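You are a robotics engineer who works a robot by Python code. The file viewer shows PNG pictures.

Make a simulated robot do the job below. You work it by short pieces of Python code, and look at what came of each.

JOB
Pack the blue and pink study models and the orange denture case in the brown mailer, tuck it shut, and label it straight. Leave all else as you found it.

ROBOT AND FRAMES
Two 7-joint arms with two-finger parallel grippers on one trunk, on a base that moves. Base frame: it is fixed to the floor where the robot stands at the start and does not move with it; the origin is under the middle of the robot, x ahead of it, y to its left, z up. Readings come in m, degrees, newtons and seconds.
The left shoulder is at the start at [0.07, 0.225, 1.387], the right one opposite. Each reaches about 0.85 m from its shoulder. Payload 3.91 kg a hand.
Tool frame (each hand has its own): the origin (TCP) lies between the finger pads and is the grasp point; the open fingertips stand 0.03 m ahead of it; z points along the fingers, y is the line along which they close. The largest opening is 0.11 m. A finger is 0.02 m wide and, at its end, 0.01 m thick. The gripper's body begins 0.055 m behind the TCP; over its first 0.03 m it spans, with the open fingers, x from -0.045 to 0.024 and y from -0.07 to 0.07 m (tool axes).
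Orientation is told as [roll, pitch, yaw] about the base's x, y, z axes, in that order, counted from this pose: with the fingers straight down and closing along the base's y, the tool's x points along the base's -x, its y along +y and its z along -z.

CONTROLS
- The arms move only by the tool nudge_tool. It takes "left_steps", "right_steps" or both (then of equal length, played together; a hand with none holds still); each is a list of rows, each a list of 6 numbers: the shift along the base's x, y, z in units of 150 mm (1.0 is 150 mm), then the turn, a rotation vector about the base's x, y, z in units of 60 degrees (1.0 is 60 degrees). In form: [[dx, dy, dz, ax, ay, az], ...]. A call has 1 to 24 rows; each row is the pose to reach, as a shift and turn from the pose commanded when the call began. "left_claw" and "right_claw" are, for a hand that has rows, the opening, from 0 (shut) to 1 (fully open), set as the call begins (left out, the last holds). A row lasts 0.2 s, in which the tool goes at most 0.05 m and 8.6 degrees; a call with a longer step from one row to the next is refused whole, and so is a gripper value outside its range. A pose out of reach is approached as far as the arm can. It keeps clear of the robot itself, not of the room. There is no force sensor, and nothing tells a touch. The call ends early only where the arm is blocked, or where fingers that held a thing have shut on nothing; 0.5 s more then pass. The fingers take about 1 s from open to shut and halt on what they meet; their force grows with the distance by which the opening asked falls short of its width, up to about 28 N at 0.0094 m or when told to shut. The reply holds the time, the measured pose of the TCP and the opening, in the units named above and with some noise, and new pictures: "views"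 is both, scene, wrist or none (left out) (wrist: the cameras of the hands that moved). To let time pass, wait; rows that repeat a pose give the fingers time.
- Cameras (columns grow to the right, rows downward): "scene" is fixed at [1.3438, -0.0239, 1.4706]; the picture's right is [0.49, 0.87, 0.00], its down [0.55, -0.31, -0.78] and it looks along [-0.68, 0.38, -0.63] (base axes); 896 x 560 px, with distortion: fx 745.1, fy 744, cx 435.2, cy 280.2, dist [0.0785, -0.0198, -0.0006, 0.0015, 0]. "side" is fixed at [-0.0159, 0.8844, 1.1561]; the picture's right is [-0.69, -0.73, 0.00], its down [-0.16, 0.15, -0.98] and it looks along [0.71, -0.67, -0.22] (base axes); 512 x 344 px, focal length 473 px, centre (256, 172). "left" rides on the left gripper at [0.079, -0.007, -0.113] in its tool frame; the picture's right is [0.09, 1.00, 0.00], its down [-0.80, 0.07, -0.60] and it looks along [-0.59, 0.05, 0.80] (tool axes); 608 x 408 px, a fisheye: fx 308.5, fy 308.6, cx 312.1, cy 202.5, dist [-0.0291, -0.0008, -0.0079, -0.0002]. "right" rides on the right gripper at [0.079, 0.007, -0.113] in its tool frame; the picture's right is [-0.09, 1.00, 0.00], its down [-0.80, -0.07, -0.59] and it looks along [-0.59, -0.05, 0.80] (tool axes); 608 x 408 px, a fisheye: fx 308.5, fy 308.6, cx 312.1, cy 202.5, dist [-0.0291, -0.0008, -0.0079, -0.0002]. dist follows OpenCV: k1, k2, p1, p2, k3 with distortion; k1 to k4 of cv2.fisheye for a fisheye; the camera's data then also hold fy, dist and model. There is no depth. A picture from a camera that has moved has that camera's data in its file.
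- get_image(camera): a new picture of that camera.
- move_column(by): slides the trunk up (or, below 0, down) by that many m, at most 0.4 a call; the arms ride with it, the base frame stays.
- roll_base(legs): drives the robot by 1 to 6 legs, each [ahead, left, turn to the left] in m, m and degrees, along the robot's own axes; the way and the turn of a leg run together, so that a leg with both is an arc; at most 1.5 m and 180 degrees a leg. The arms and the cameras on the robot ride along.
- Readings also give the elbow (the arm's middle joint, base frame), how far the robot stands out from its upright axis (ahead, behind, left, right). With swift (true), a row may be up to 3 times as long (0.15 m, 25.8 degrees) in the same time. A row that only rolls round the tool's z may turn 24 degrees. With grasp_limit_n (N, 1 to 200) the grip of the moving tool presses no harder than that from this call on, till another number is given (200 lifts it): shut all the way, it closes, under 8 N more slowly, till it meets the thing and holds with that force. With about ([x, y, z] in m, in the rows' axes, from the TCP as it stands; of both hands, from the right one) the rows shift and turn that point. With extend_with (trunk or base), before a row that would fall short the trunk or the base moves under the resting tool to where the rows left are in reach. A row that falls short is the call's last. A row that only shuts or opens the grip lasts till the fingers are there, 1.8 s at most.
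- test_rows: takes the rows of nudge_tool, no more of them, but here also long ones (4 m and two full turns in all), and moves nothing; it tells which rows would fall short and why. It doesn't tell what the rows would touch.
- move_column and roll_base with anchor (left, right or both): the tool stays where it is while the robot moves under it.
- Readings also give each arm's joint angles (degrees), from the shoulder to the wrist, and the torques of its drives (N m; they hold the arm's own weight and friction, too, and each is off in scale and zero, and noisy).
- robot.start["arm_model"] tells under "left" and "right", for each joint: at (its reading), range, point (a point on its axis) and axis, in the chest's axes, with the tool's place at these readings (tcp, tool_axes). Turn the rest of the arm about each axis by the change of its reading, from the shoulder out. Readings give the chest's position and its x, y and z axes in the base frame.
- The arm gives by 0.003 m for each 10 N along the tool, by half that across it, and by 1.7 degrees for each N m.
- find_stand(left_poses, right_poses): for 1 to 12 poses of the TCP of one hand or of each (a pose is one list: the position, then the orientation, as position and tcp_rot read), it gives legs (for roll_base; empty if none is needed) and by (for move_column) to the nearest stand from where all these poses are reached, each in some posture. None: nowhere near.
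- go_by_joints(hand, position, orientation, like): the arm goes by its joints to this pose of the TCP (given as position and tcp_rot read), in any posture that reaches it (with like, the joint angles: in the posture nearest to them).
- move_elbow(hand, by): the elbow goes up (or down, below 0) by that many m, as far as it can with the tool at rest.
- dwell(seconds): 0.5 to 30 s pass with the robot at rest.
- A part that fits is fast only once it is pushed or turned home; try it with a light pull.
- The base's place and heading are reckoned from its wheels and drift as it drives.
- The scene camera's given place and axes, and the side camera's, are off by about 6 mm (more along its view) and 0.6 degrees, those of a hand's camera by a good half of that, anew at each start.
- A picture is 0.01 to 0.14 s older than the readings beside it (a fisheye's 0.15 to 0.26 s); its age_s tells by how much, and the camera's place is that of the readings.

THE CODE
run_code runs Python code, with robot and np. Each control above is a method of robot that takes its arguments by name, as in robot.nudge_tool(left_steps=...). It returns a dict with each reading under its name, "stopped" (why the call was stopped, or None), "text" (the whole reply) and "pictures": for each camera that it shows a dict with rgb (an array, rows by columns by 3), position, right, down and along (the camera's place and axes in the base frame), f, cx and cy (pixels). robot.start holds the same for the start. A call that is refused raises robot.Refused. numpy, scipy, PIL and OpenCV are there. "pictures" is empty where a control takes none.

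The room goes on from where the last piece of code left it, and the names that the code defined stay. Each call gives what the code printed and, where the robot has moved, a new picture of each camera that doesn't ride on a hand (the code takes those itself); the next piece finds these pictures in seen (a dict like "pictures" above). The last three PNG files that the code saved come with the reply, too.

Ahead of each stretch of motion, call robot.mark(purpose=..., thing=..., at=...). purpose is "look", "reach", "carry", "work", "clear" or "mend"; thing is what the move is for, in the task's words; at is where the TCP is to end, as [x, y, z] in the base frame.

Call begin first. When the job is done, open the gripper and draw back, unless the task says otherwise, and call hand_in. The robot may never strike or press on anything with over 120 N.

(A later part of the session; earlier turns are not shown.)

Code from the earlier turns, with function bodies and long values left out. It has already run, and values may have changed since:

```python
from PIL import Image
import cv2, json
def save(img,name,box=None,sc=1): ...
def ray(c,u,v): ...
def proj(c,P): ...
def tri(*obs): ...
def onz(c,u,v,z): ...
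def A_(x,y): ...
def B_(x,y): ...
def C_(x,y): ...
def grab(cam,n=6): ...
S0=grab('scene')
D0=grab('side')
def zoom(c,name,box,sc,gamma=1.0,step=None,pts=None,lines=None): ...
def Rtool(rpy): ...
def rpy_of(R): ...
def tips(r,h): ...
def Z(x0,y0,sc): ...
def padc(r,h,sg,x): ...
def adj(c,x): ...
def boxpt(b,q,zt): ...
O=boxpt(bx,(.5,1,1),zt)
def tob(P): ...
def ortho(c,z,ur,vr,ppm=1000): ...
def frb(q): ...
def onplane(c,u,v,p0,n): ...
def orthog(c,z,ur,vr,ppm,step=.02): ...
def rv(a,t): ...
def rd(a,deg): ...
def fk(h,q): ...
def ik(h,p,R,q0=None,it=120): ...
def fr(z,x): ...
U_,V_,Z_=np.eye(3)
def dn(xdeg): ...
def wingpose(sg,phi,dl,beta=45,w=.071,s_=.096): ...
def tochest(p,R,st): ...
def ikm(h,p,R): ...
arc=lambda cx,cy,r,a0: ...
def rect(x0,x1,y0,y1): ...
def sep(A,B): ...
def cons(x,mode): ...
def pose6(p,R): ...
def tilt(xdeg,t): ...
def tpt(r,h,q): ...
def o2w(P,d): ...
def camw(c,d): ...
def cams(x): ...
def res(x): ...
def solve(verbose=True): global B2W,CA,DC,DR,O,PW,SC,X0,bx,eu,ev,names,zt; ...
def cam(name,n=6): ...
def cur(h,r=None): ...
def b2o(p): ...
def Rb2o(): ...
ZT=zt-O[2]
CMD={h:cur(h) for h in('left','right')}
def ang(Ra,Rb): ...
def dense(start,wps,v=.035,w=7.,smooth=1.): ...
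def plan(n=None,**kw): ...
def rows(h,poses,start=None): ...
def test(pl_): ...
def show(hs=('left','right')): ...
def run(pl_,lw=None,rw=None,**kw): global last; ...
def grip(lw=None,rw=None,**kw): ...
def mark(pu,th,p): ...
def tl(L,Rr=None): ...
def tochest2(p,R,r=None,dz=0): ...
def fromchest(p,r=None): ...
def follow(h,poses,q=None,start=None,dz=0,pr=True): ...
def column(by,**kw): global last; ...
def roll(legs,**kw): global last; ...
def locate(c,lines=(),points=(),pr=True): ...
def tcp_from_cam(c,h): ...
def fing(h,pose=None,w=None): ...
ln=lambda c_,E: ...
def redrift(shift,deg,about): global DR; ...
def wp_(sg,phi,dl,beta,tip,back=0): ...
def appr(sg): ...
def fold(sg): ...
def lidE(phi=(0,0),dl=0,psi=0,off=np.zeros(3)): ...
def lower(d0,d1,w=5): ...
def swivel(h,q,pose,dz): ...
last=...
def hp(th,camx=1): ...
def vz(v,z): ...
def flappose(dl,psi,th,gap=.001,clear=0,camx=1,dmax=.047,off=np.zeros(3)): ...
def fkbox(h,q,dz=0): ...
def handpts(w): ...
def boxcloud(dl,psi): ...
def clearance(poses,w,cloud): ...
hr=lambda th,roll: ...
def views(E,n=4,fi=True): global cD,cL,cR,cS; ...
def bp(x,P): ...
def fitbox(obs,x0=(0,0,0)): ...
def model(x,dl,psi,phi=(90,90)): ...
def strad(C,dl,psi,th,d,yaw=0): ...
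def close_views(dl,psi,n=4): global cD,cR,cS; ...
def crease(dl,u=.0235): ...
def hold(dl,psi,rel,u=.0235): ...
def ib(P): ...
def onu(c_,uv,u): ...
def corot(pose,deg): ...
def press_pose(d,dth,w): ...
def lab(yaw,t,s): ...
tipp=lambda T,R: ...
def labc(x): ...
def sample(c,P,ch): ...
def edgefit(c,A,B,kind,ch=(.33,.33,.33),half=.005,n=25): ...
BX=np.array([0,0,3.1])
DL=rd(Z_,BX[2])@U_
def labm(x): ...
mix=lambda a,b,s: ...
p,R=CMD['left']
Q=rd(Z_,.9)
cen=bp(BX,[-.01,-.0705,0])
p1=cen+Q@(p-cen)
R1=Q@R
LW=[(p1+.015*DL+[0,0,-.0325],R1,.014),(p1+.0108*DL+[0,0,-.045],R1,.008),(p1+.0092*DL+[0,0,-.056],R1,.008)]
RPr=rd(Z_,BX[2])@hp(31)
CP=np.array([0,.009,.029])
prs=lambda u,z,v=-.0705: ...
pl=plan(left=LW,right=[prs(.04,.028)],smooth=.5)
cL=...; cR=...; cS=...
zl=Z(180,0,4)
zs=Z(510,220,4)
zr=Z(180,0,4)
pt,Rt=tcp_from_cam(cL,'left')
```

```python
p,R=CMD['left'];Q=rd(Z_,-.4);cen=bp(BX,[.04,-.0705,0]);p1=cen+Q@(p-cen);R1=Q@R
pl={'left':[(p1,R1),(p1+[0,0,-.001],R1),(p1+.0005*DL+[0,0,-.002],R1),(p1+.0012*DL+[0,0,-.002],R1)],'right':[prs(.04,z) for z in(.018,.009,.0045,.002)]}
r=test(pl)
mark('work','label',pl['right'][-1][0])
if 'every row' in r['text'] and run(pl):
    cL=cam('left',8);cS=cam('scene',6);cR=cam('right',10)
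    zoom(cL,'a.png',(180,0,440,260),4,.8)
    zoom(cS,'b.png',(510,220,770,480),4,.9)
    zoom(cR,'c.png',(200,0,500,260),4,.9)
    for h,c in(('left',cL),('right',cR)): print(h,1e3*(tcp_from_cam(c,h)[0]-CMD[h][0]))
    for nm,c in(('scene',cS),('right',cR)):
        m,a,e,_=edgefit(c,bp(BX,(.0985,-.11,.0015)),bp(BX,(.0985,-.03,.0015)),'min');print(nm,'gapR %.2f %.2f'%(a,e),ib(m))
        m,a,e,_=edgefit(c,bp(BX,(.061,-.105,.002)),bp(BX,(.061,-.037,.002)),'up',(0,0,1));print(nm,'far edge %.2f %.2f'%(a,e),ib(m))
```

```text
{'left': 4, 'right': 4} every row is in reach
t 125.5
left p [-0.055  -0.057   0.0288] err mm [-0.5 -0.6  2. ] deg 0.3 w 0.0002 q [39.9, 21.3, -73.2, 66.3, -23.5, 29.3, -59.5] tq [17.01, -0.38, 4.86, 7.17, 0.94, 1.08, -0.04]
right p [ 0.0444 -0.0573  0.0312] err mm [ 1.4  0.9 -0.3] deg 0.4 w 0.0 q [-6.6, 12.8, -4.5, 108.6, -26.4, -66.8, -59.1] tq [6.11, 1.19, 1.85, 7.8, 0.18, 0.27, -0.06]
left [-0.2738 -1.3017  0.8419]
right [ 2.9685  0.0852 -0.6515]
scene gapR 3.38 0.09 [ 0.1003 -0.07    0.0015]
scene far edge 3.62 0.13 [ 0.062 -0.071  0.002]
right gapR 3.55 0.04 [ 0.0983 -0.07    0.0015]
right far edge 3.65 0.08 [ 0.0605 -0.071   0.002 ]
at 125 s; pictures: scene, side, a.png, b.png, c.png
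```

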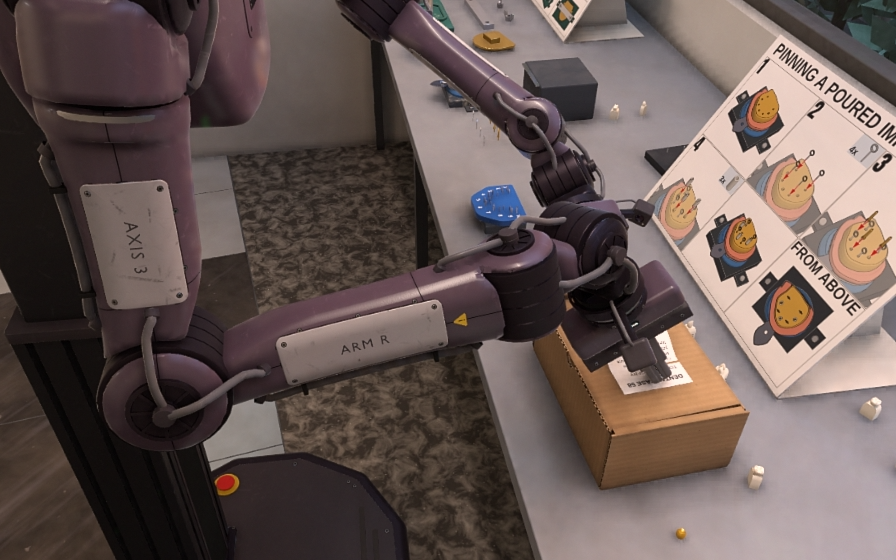

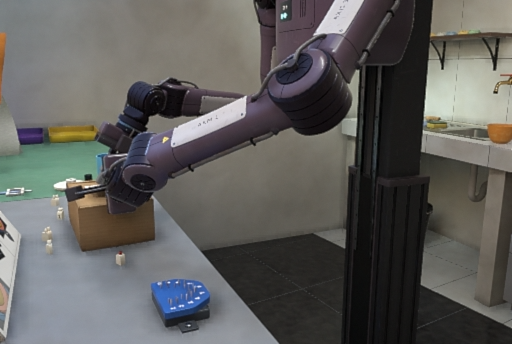

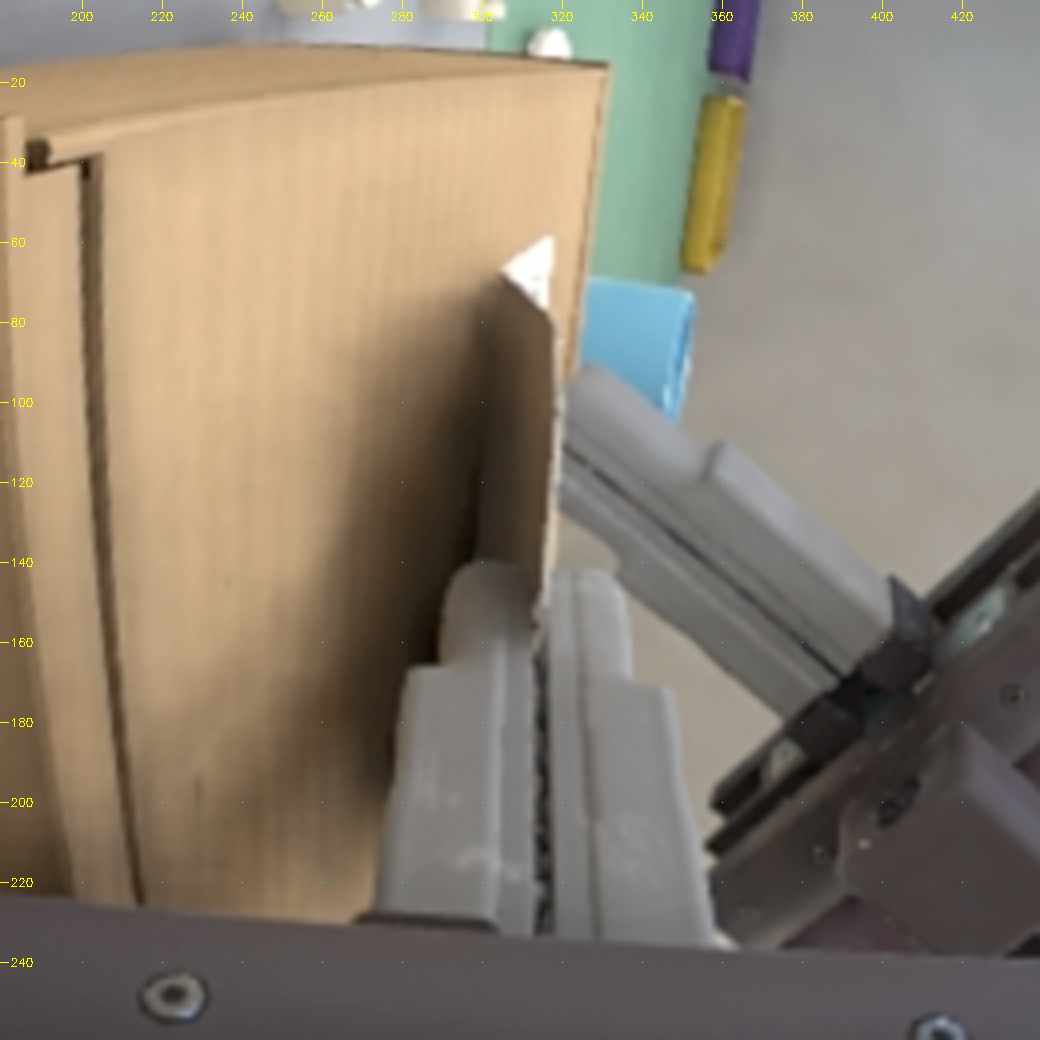

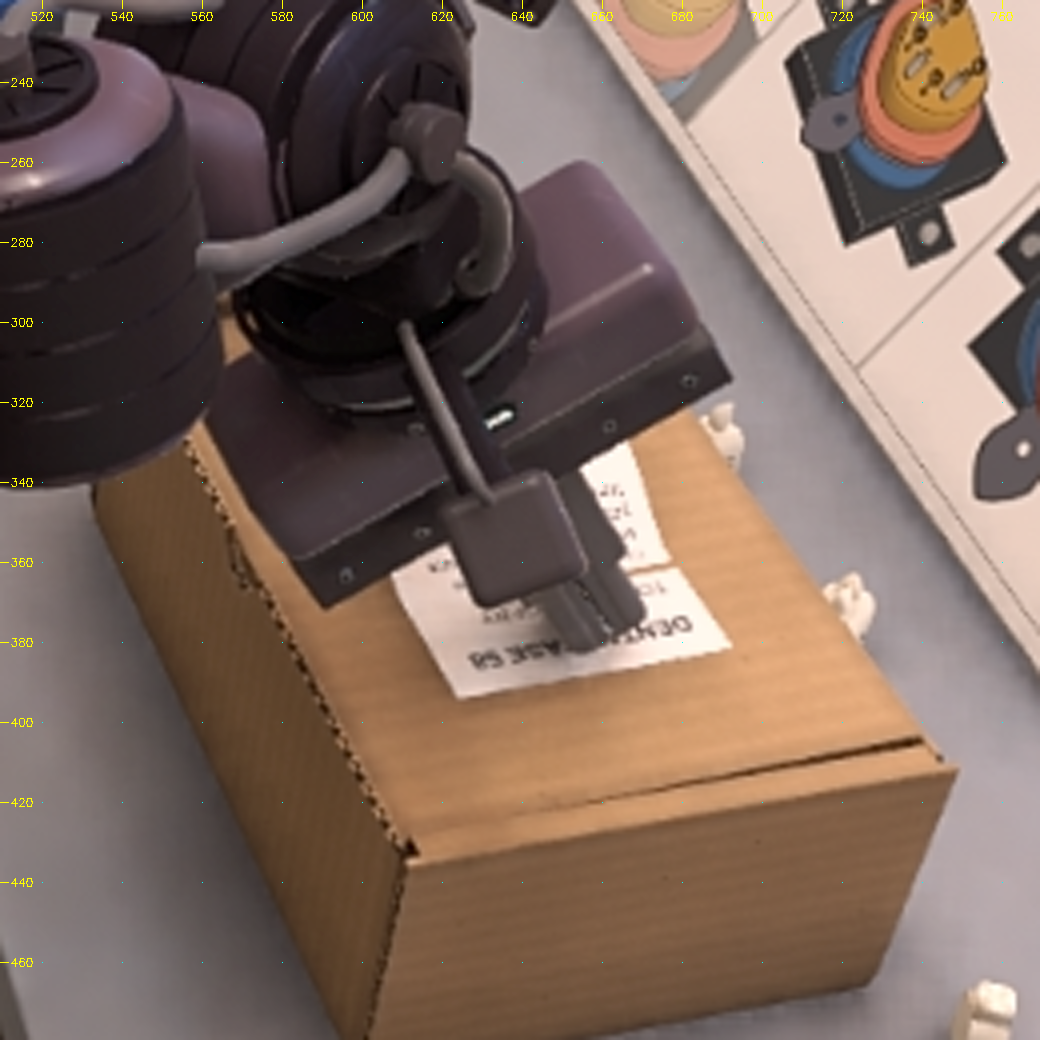

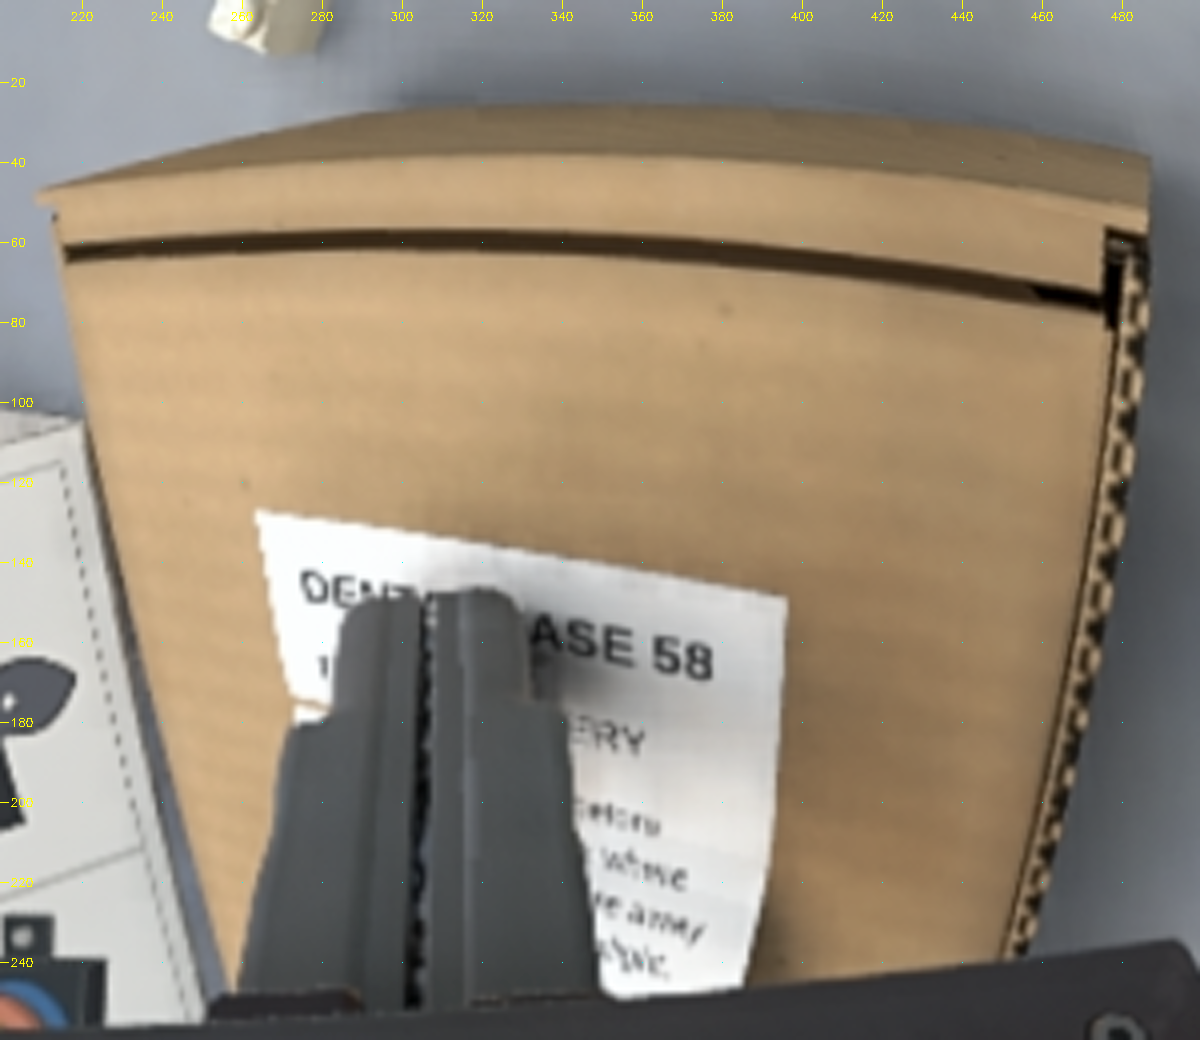

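```python
p,R=CMD['left']
pl=plan(left=[(p-.05*R[:,2],R)],v=.018,smooth=.5)
r=test(pl)
mark('clear','label',[-.26,-.09,.10])
if 'every row' in r['text']:
    grip(lw=0.0125)
    if last['left_gripper_width']>.008: run(pl)
    cL=cam('left',8);cS=cam('scene',6);cR=cam('right',10)
    zoom(cL,'a.png',(220,0,420,220),5,.8)
    zoom(cS,'b.png',(510,220,770,480),4,.9)
    zoom(cR,'c.png',(200,0,500,260),4,.9)
    show(['right'])
```

```text
{'left': 4} every row is in reach
t 126.2
left p [-0.0563 -0.0568  0.0297] err mm [-1.7 -0.4  2.9] deg 0.5 w 0.0121 q [40.0, 21.4, -73.2, 66.4, -23.6, 29.3, -59.4] tq [16.83, -1.31, 4.83, 7.15, 0.99, 1.12, -0.08]
t 127.5
left p [-0.1038 -0.0596  0.0389] err mm [-0.6 -0.1  0.9] deg 0.5 w 0.0121 q [39.0, 29.5, -71.7, 73.2, -24.9, 30.9, -58.8] tq [16.06, 0.18, 5.09, 6.99, 1.06, 0.96, -0.09]
right p [ 0.0446 -0.0572  0.0305] err mm [ 1.6  0.9 -1. ] deg 0.5 w 0.0001 q [-6.6, 12.8, -4.5, 108.5, -26.4, -66.8, -59.1] tq [6.54, 0.9, 1.51, 8.53, 0.13, 0.37, -0.06]
at 127 s; pictures: scene, side, a.png, b.png, c.png
```

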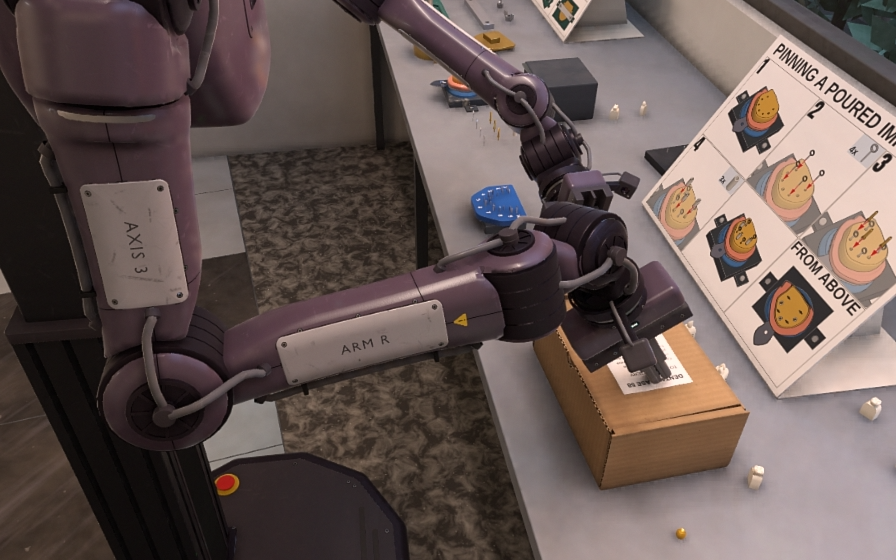

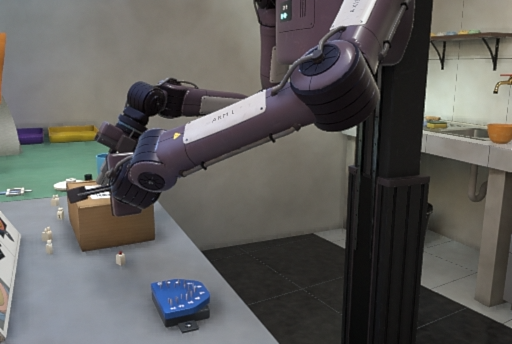

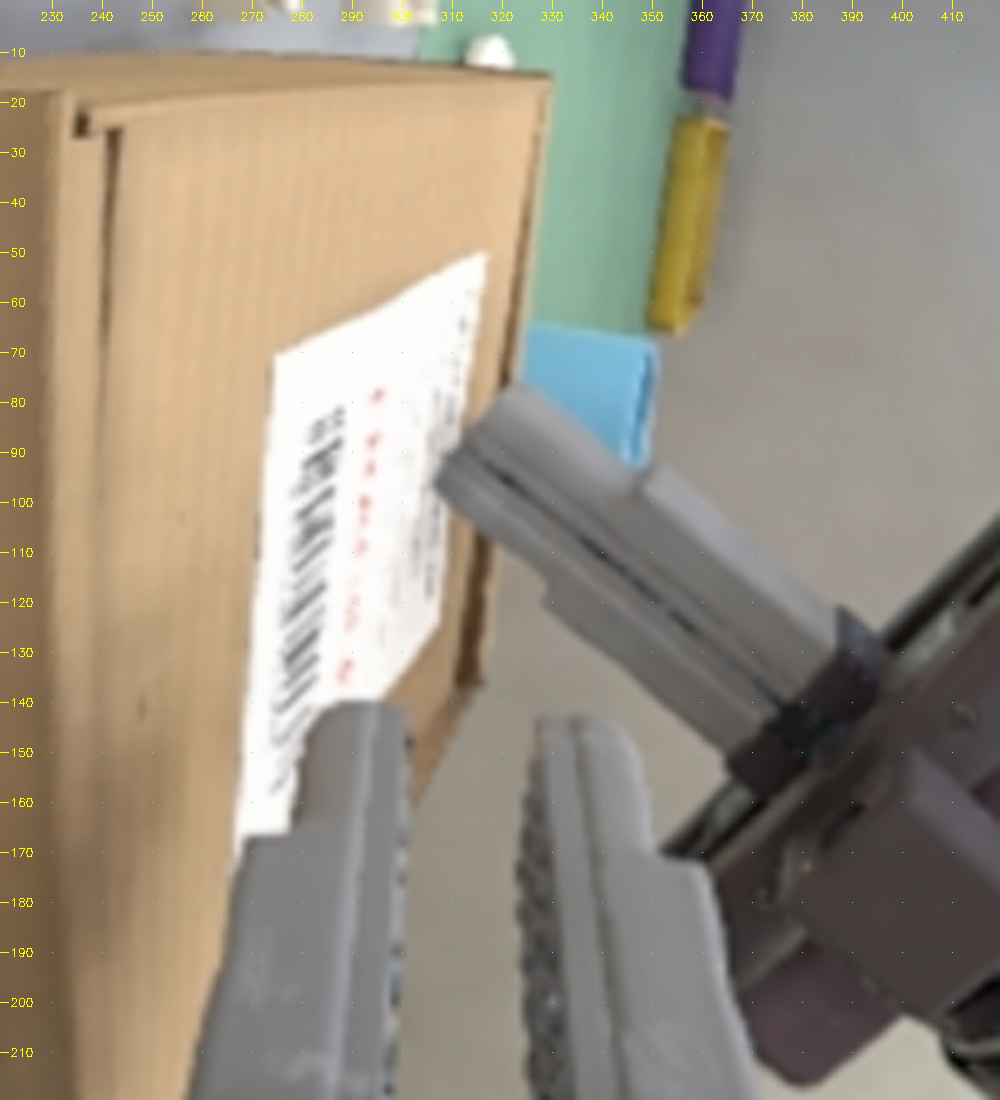

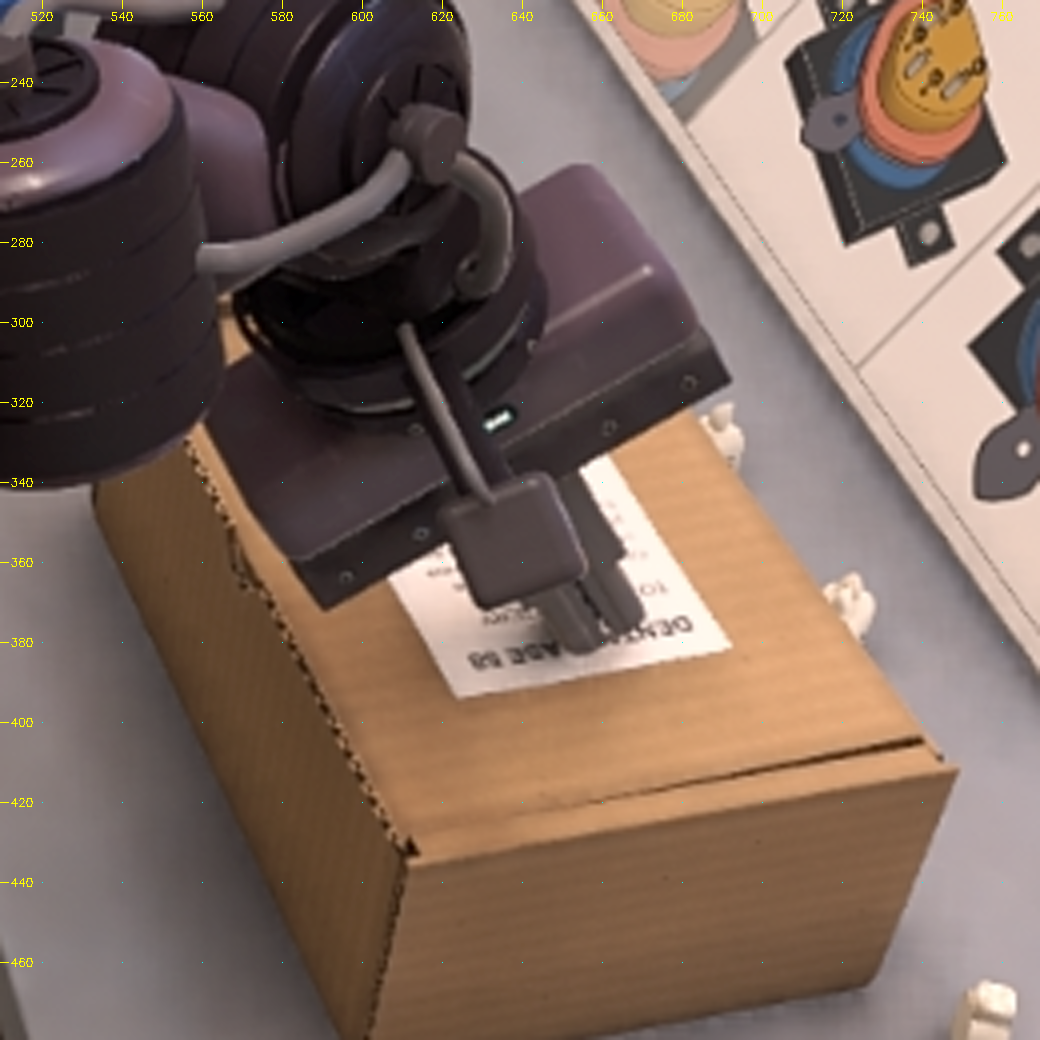

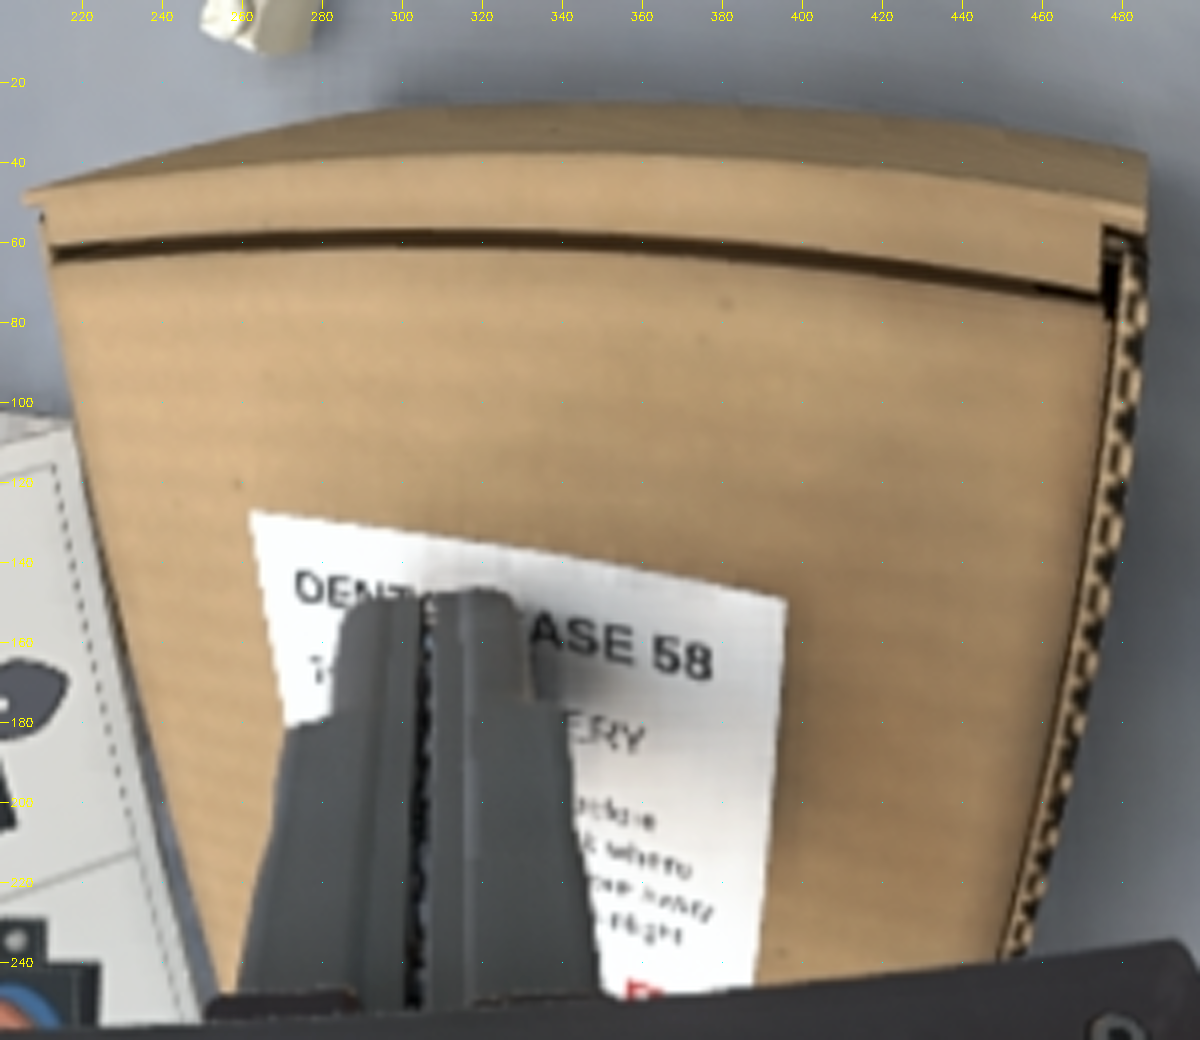

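```python
cRa,cSa,cLa=cR,cS,cL
p,R=CMD['left']
pl=plan(left=[(p-.16*R[:,2]+[0,-.015,.025],R)],v=.04,smooth=.5)
n=len(pl['left']);pl['right']=[prs(.04,.0005)]*n
r=test(pl)
if 'every row' in r['text'] and run(pl,lw=0.05):
    cL=cam('left',8);cS=cam('scene',6);cR=cam('right',12)
    print(1e3*(tcp_from_cam(cR,'right')[0]-CMD['right'][0]),1e3*(tcp_from_cam(cRa,'right')[0]-prs(.04,.002)[0]))
    Image.fromarray(np.vstack([zoom(c,None,(570,380,700,445),9,.9) for c in(cSa,cS)])).save('a.png')
    Image.fromarray(np.hstack([zoom(c,None,(430,30,500,130),8,.9) for c in(cRa,cR)])).save('b.png')
    zoom(cL,'c.png',(240,0,360,130),8,.9)
```

```text
{'left': 6, 'right': 6} every row is in reach
t 129.2
left p [-0.2601 -0.083   0.1011] err mm [-1.4  1.3  2.1] deg 0.6 w 0.0504 q [35.1, 56.5, -64.6, 92.3, -28.0, 40.2, -55.2] tq [13.98, 5.31, 5.68, 5.08, 1.03, 1.08, -0.11]
right p [ 0.0438 -0.0574  0.0308] err mm [0.8 0.8 0.8] deg 0.5 w 0.0001 q [-6.6, 13.0, -4.9, 108.4, -26.0, -66.6, -59.1] tq [5.31, 0.22, 1.06, 7.13, -0.11, 0.38, -0.08]
[ 1.3927 -0.3074 -1.1881] [ 2.7413  0.0228 -1.2902]
at 129 s; pictures: scene, side, a.png, b.png, c.png
```

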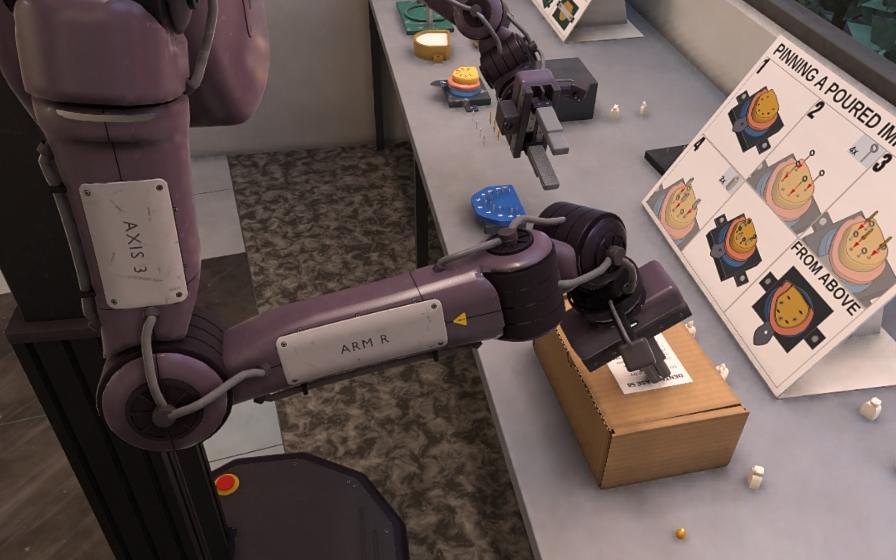

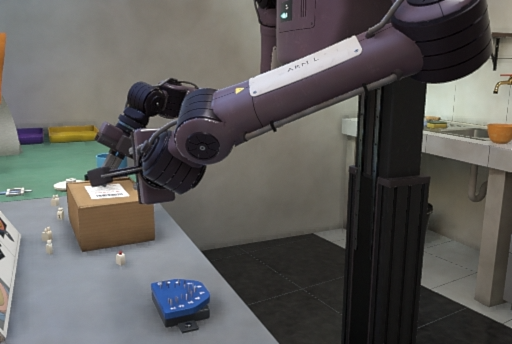

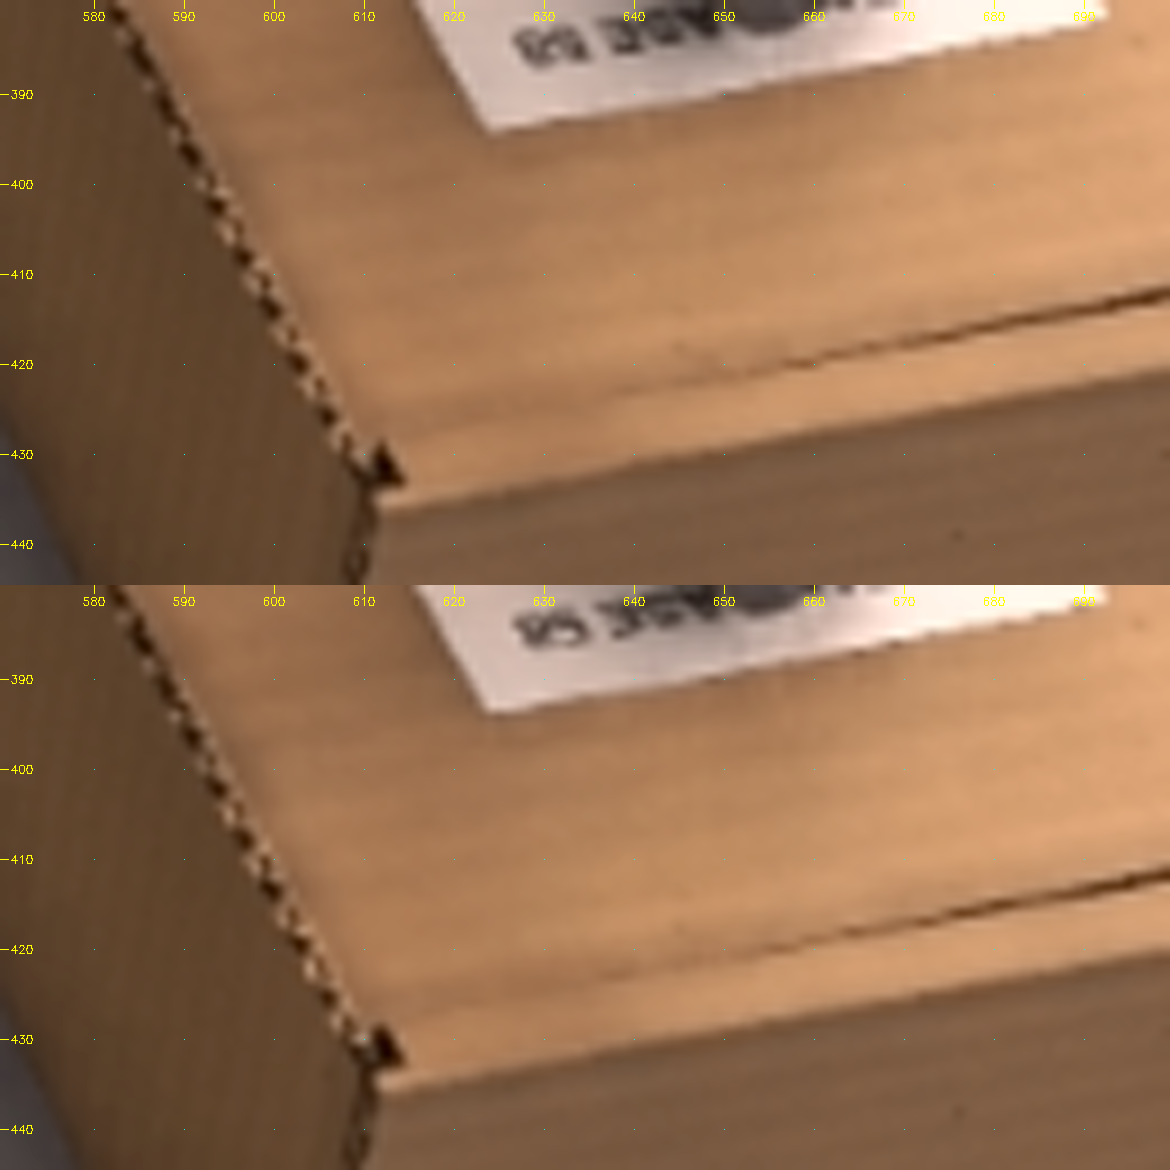

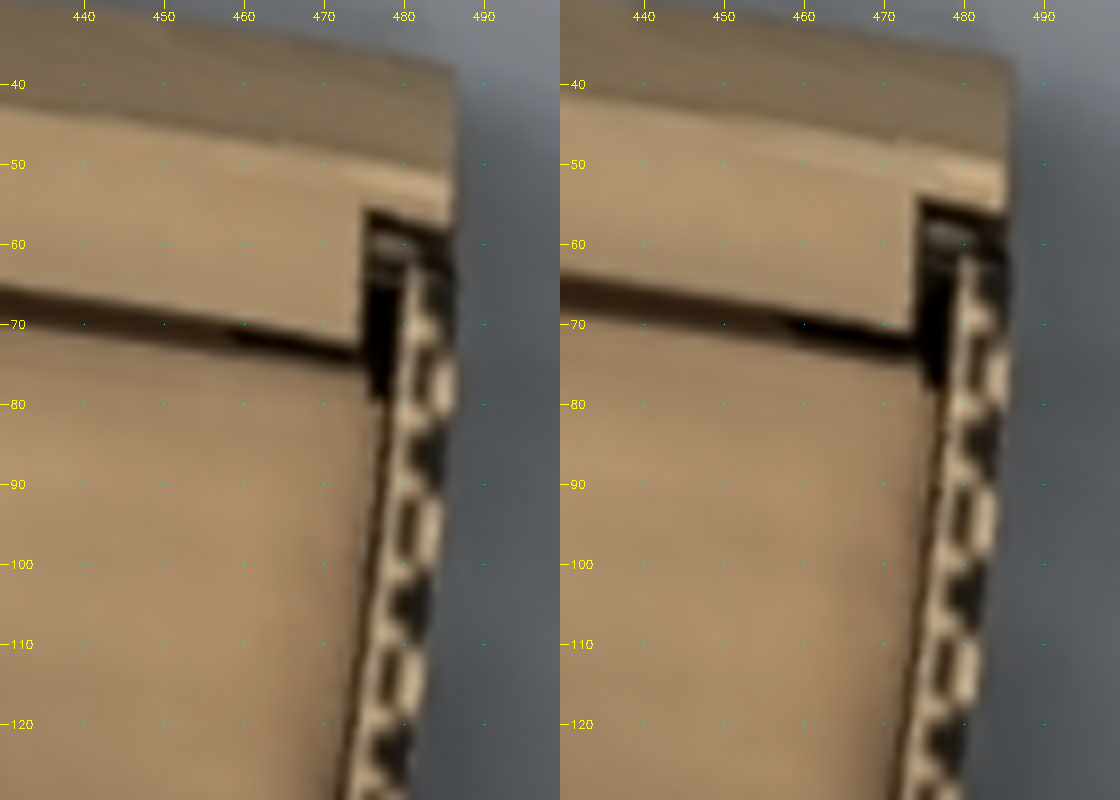

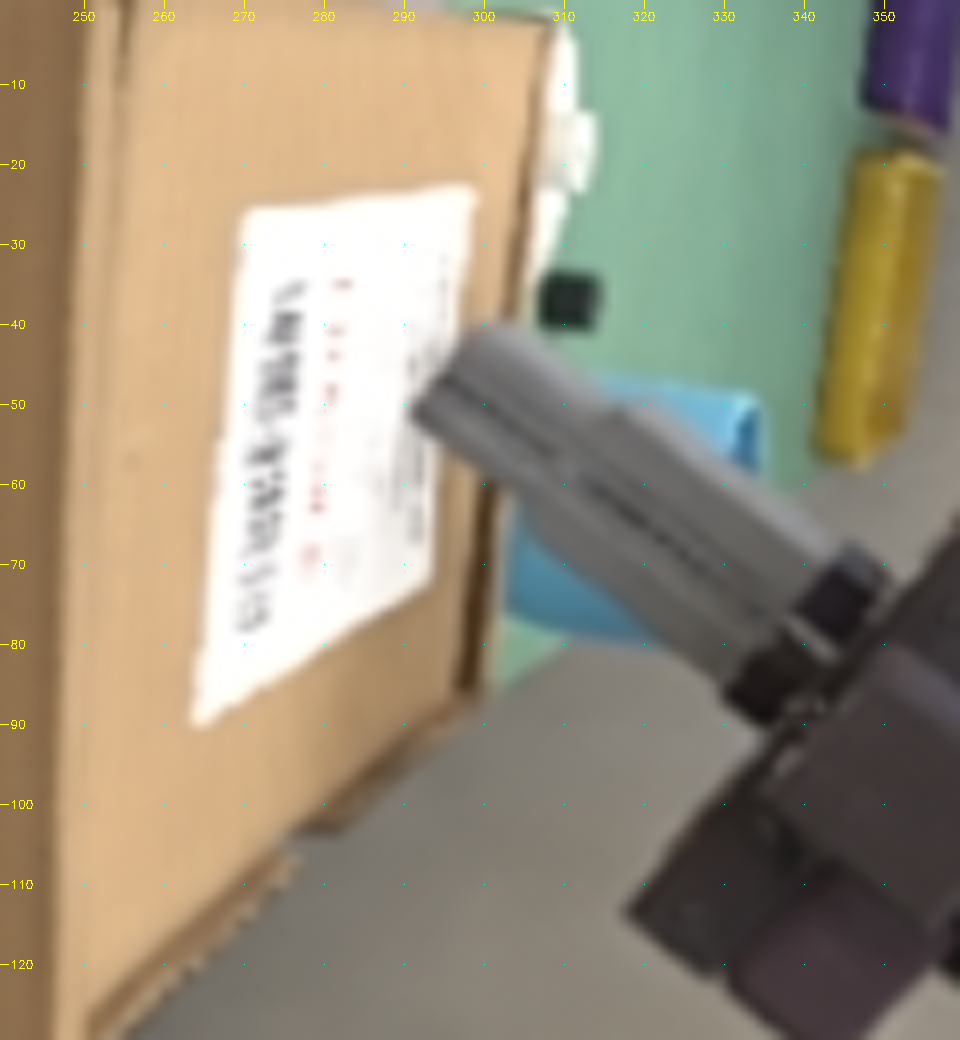

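```python
ZP=-.0025
def hop(u0,u1): return [prs(u0,.006),prs(mix(u0,u1,.5),.014),prs(u1,.008),prs(u1,.002),prs(u1,ZP),prs(u1,ZP),prs(u1,ZP)]
pl={'right':[prs(.04,ZP)]*3+hop(.04,.0015)+hop(.0015,-.038)[:-1]}
r=test(pl)
mark('work','label',pl['right'][-1][0])
if 'every row' in r['text'] and run(pl):
    cLb=cL;cL=cam('left',8);cS=cam('scene',6);cR=cam('right',8)
    zoom(cS,'a.png',(510,220,770,480),4,.9)
    zoom(cR,'b.png',(180,0,500,260),4,.9)
    zoom(cL,'c.png',(240,0,360,130),8,.9)
```

```text
{'right': 16} every row is in reach
t 132.7
right p [-0.0351 -0.0628  0.03  ] err mm [-0.2 -0.4  3. ] deg 0.5 w 0.0 q [-0.6, 19.4, -25.4, 107.9, -11.5, -69.1, -52.7] tq [4.67, 0.43, 2.2, 5.15, -0.05, -0.12, -0.1]
at 133 s; pictures: scene, side, a.png, b.png, c.png
```

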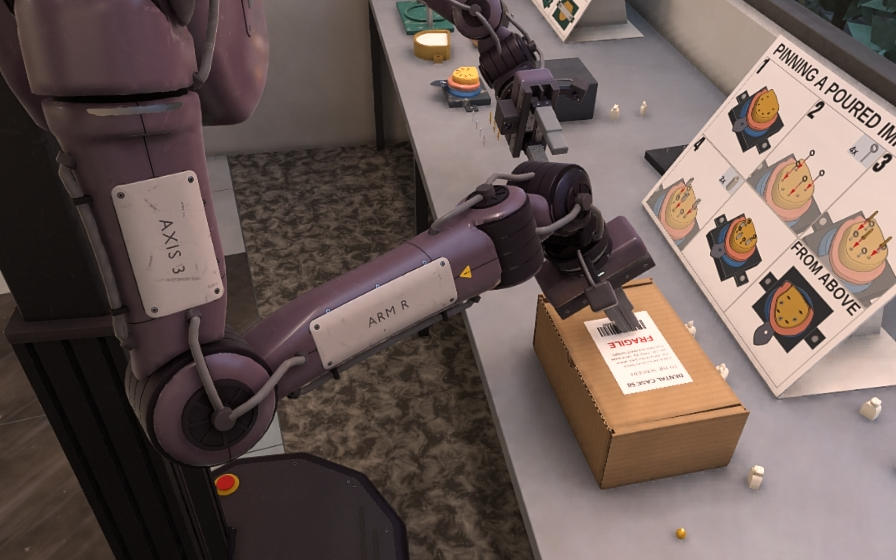

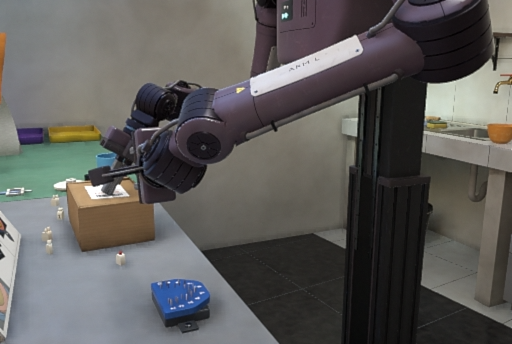

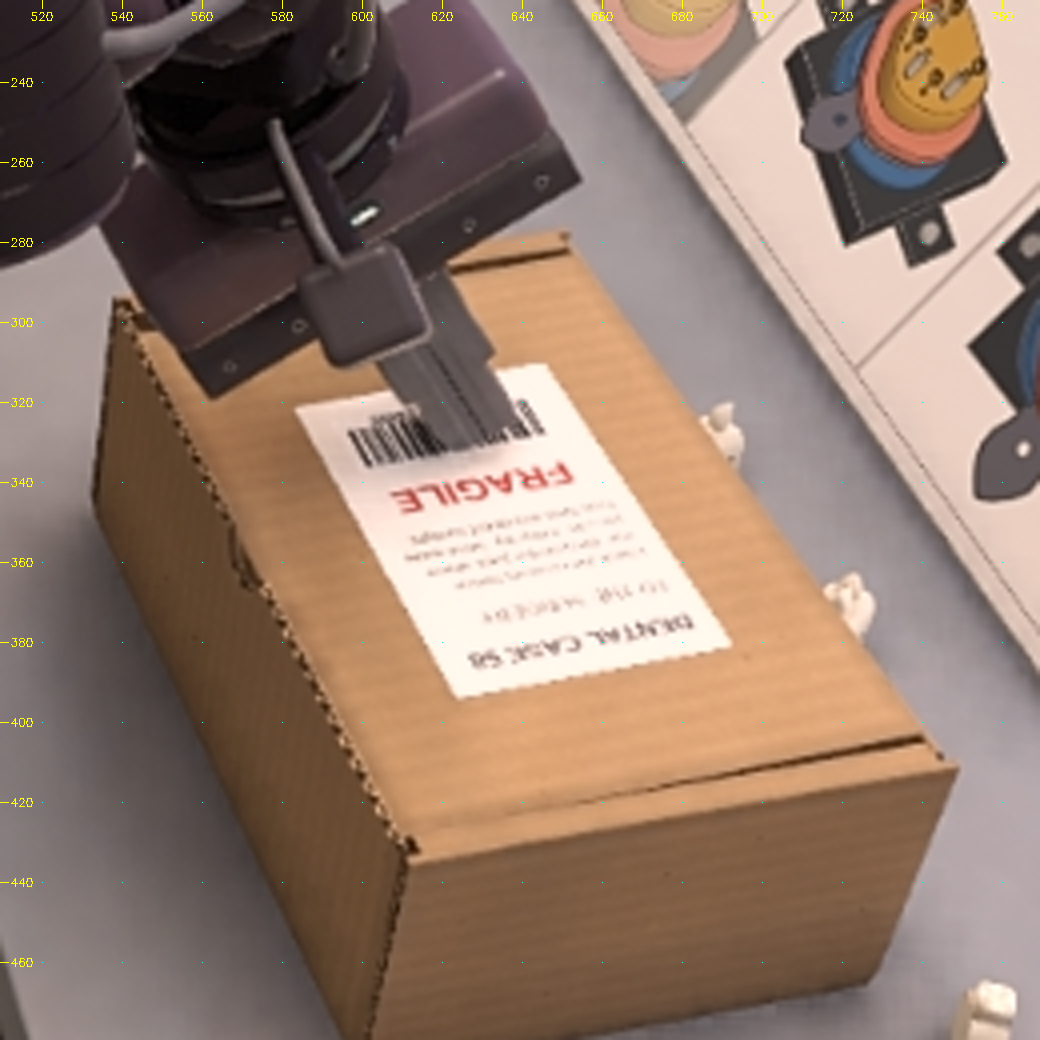

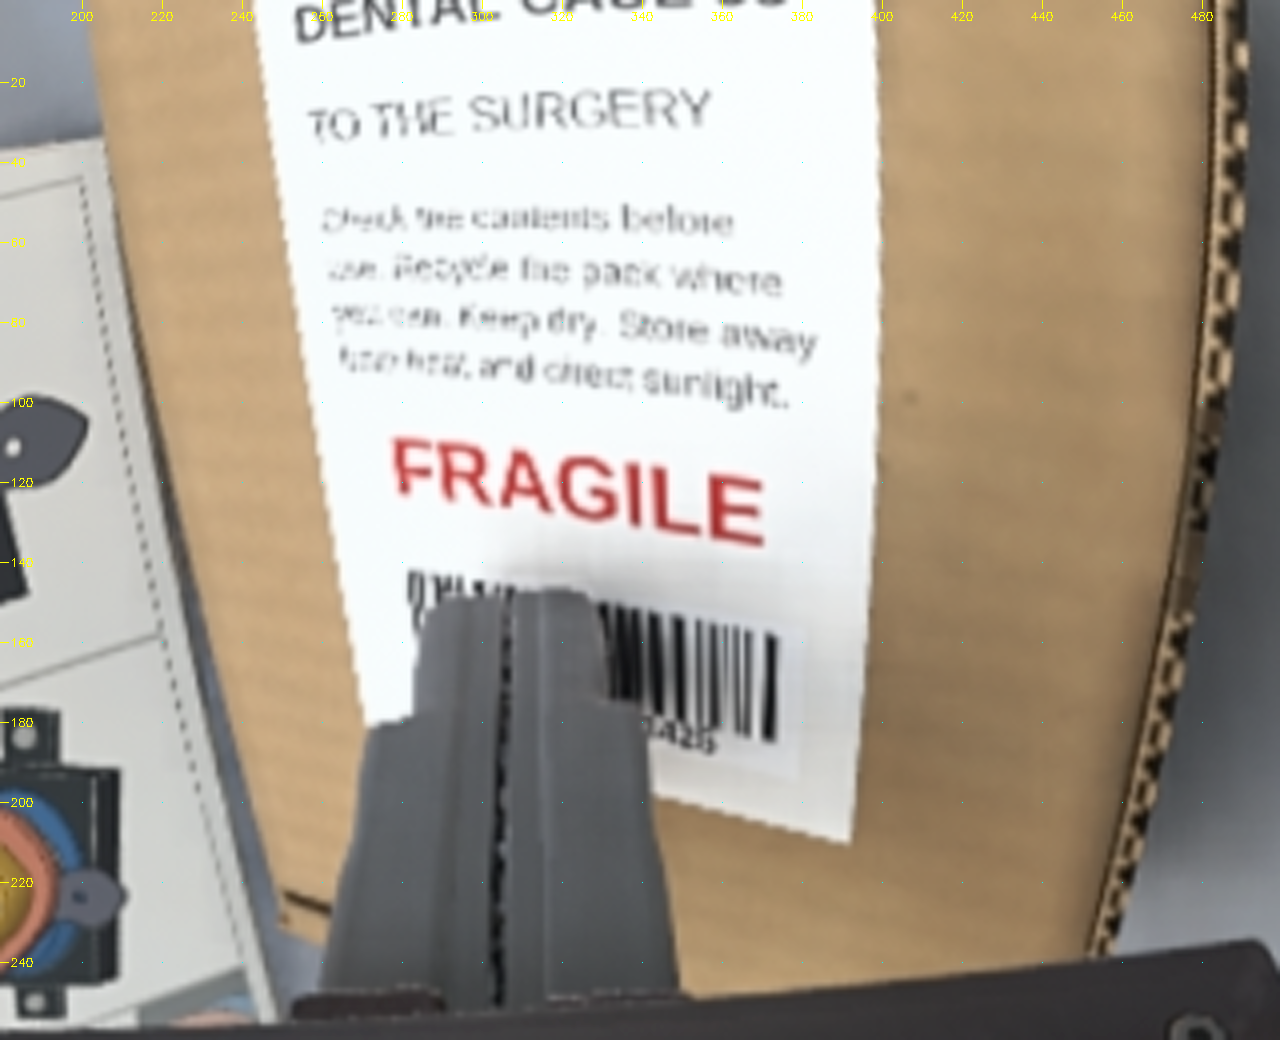

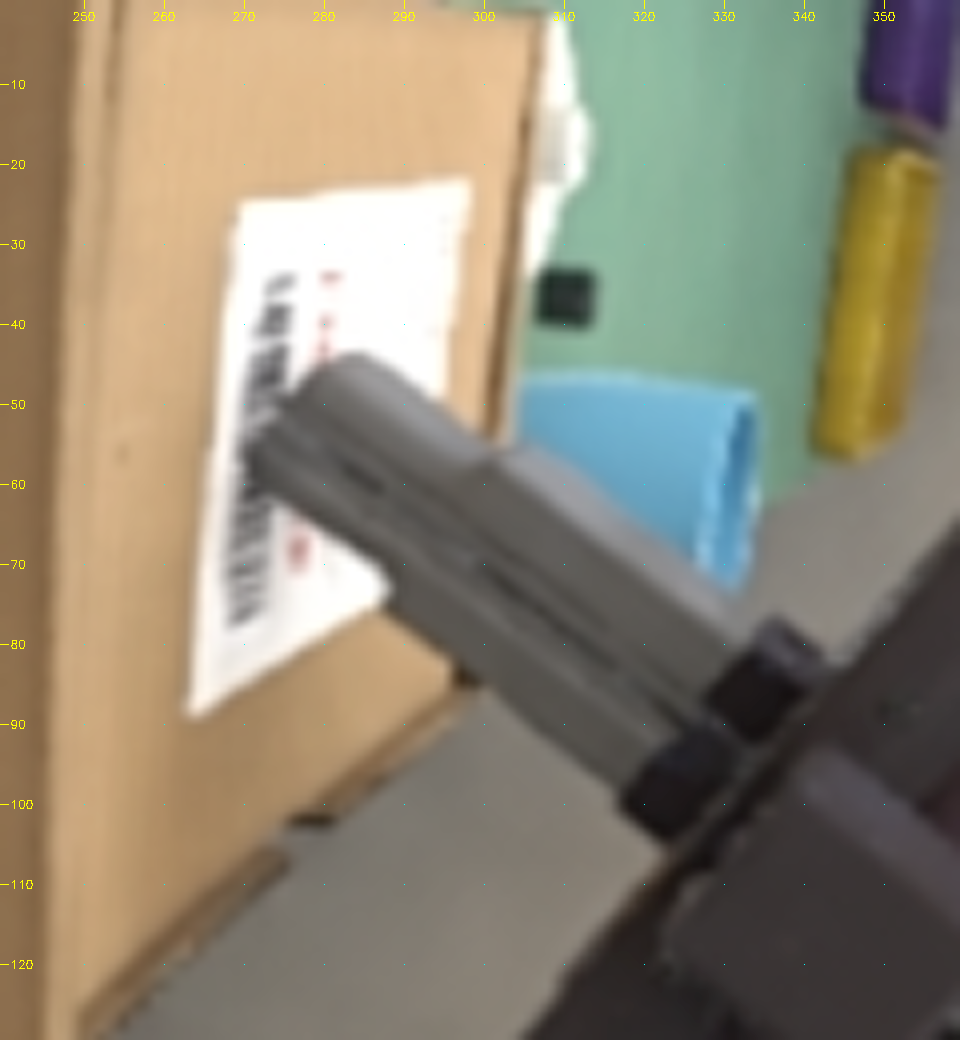

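```python
p,R=CMD['right']
end=(np.array([.05,-.19,.17]),rd(Z_,BX[2])@hp(42))
pl=plan(right=[(p+[0,0,.025],R,.025),end],v=.04,smooth=0)
r=test(pl)
mark('clear','label',end[0])
if 'every row' in r['text'] and run(pl,rw=0.08):
    cL=cam('left',8);cS=cam('scene',8);cR=cam('right',10);cD=cam('side',8)
    for nm,c in(('scene',cS),('right',cR)):
        for k,(A,B,kind,ch) in {'box right rim':((.1086,-.13,0),(.1086,-.01,0),'up',(.33,.33,.33)),'box front bottom':((-.09,-.1441,ZT),(.095,-.1441,ZT),'up',(1,0,-1)),
          'label right':((.061,-.105,0),(.061,-.037,.001),'up',(0,0,1)),'label left':((-.054,-.105,0),(-.054,-.037,.001),'down',(0,0,1)),
          'label front':((-.05,-.109,0),(.056,-.109,0),'up',(0,0,1)),'label back':((-.05,-.032,.001),(.056,-.032,.001),'down',(0,0,1))}.items():
            m,a,e,_=edgefit(c,bp(BX,A),bp(BX,B),kind,ch);print(nm,k,ib(m),'%.2f'%a,'%.2f'%e)
    Image.fromarray(np.hstack([orthog(c,O[2]+.0,(-.125,.125),(-.15,.04),2600) for c in(cS,cR)])).save('a.png')
    g=lambda c:c['rgb'] if isinstance(c,dict) else c
    Image.fromarray(np.vstack([g(S0),g(cS)])).save('b.png')
    Image.fromarray(cv2.resize(np.vstack([g(D0),g(cD)]),None,fx=2,fy=2,interpolation=cv2.INTER_CUBIC)).save('c.png')
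```

```text
{'right': 6} right hand would fall short: row 6 (row 6: joint 4 at its end (1 is at the shoulder); short by 0.025 m and 1.0 degrees; the last pose is in reach with the trunk moved by 0.05 m; with extend_with the robot looks for a place from which the rows are in reach)
at 133 s; pictures: scene, side
```

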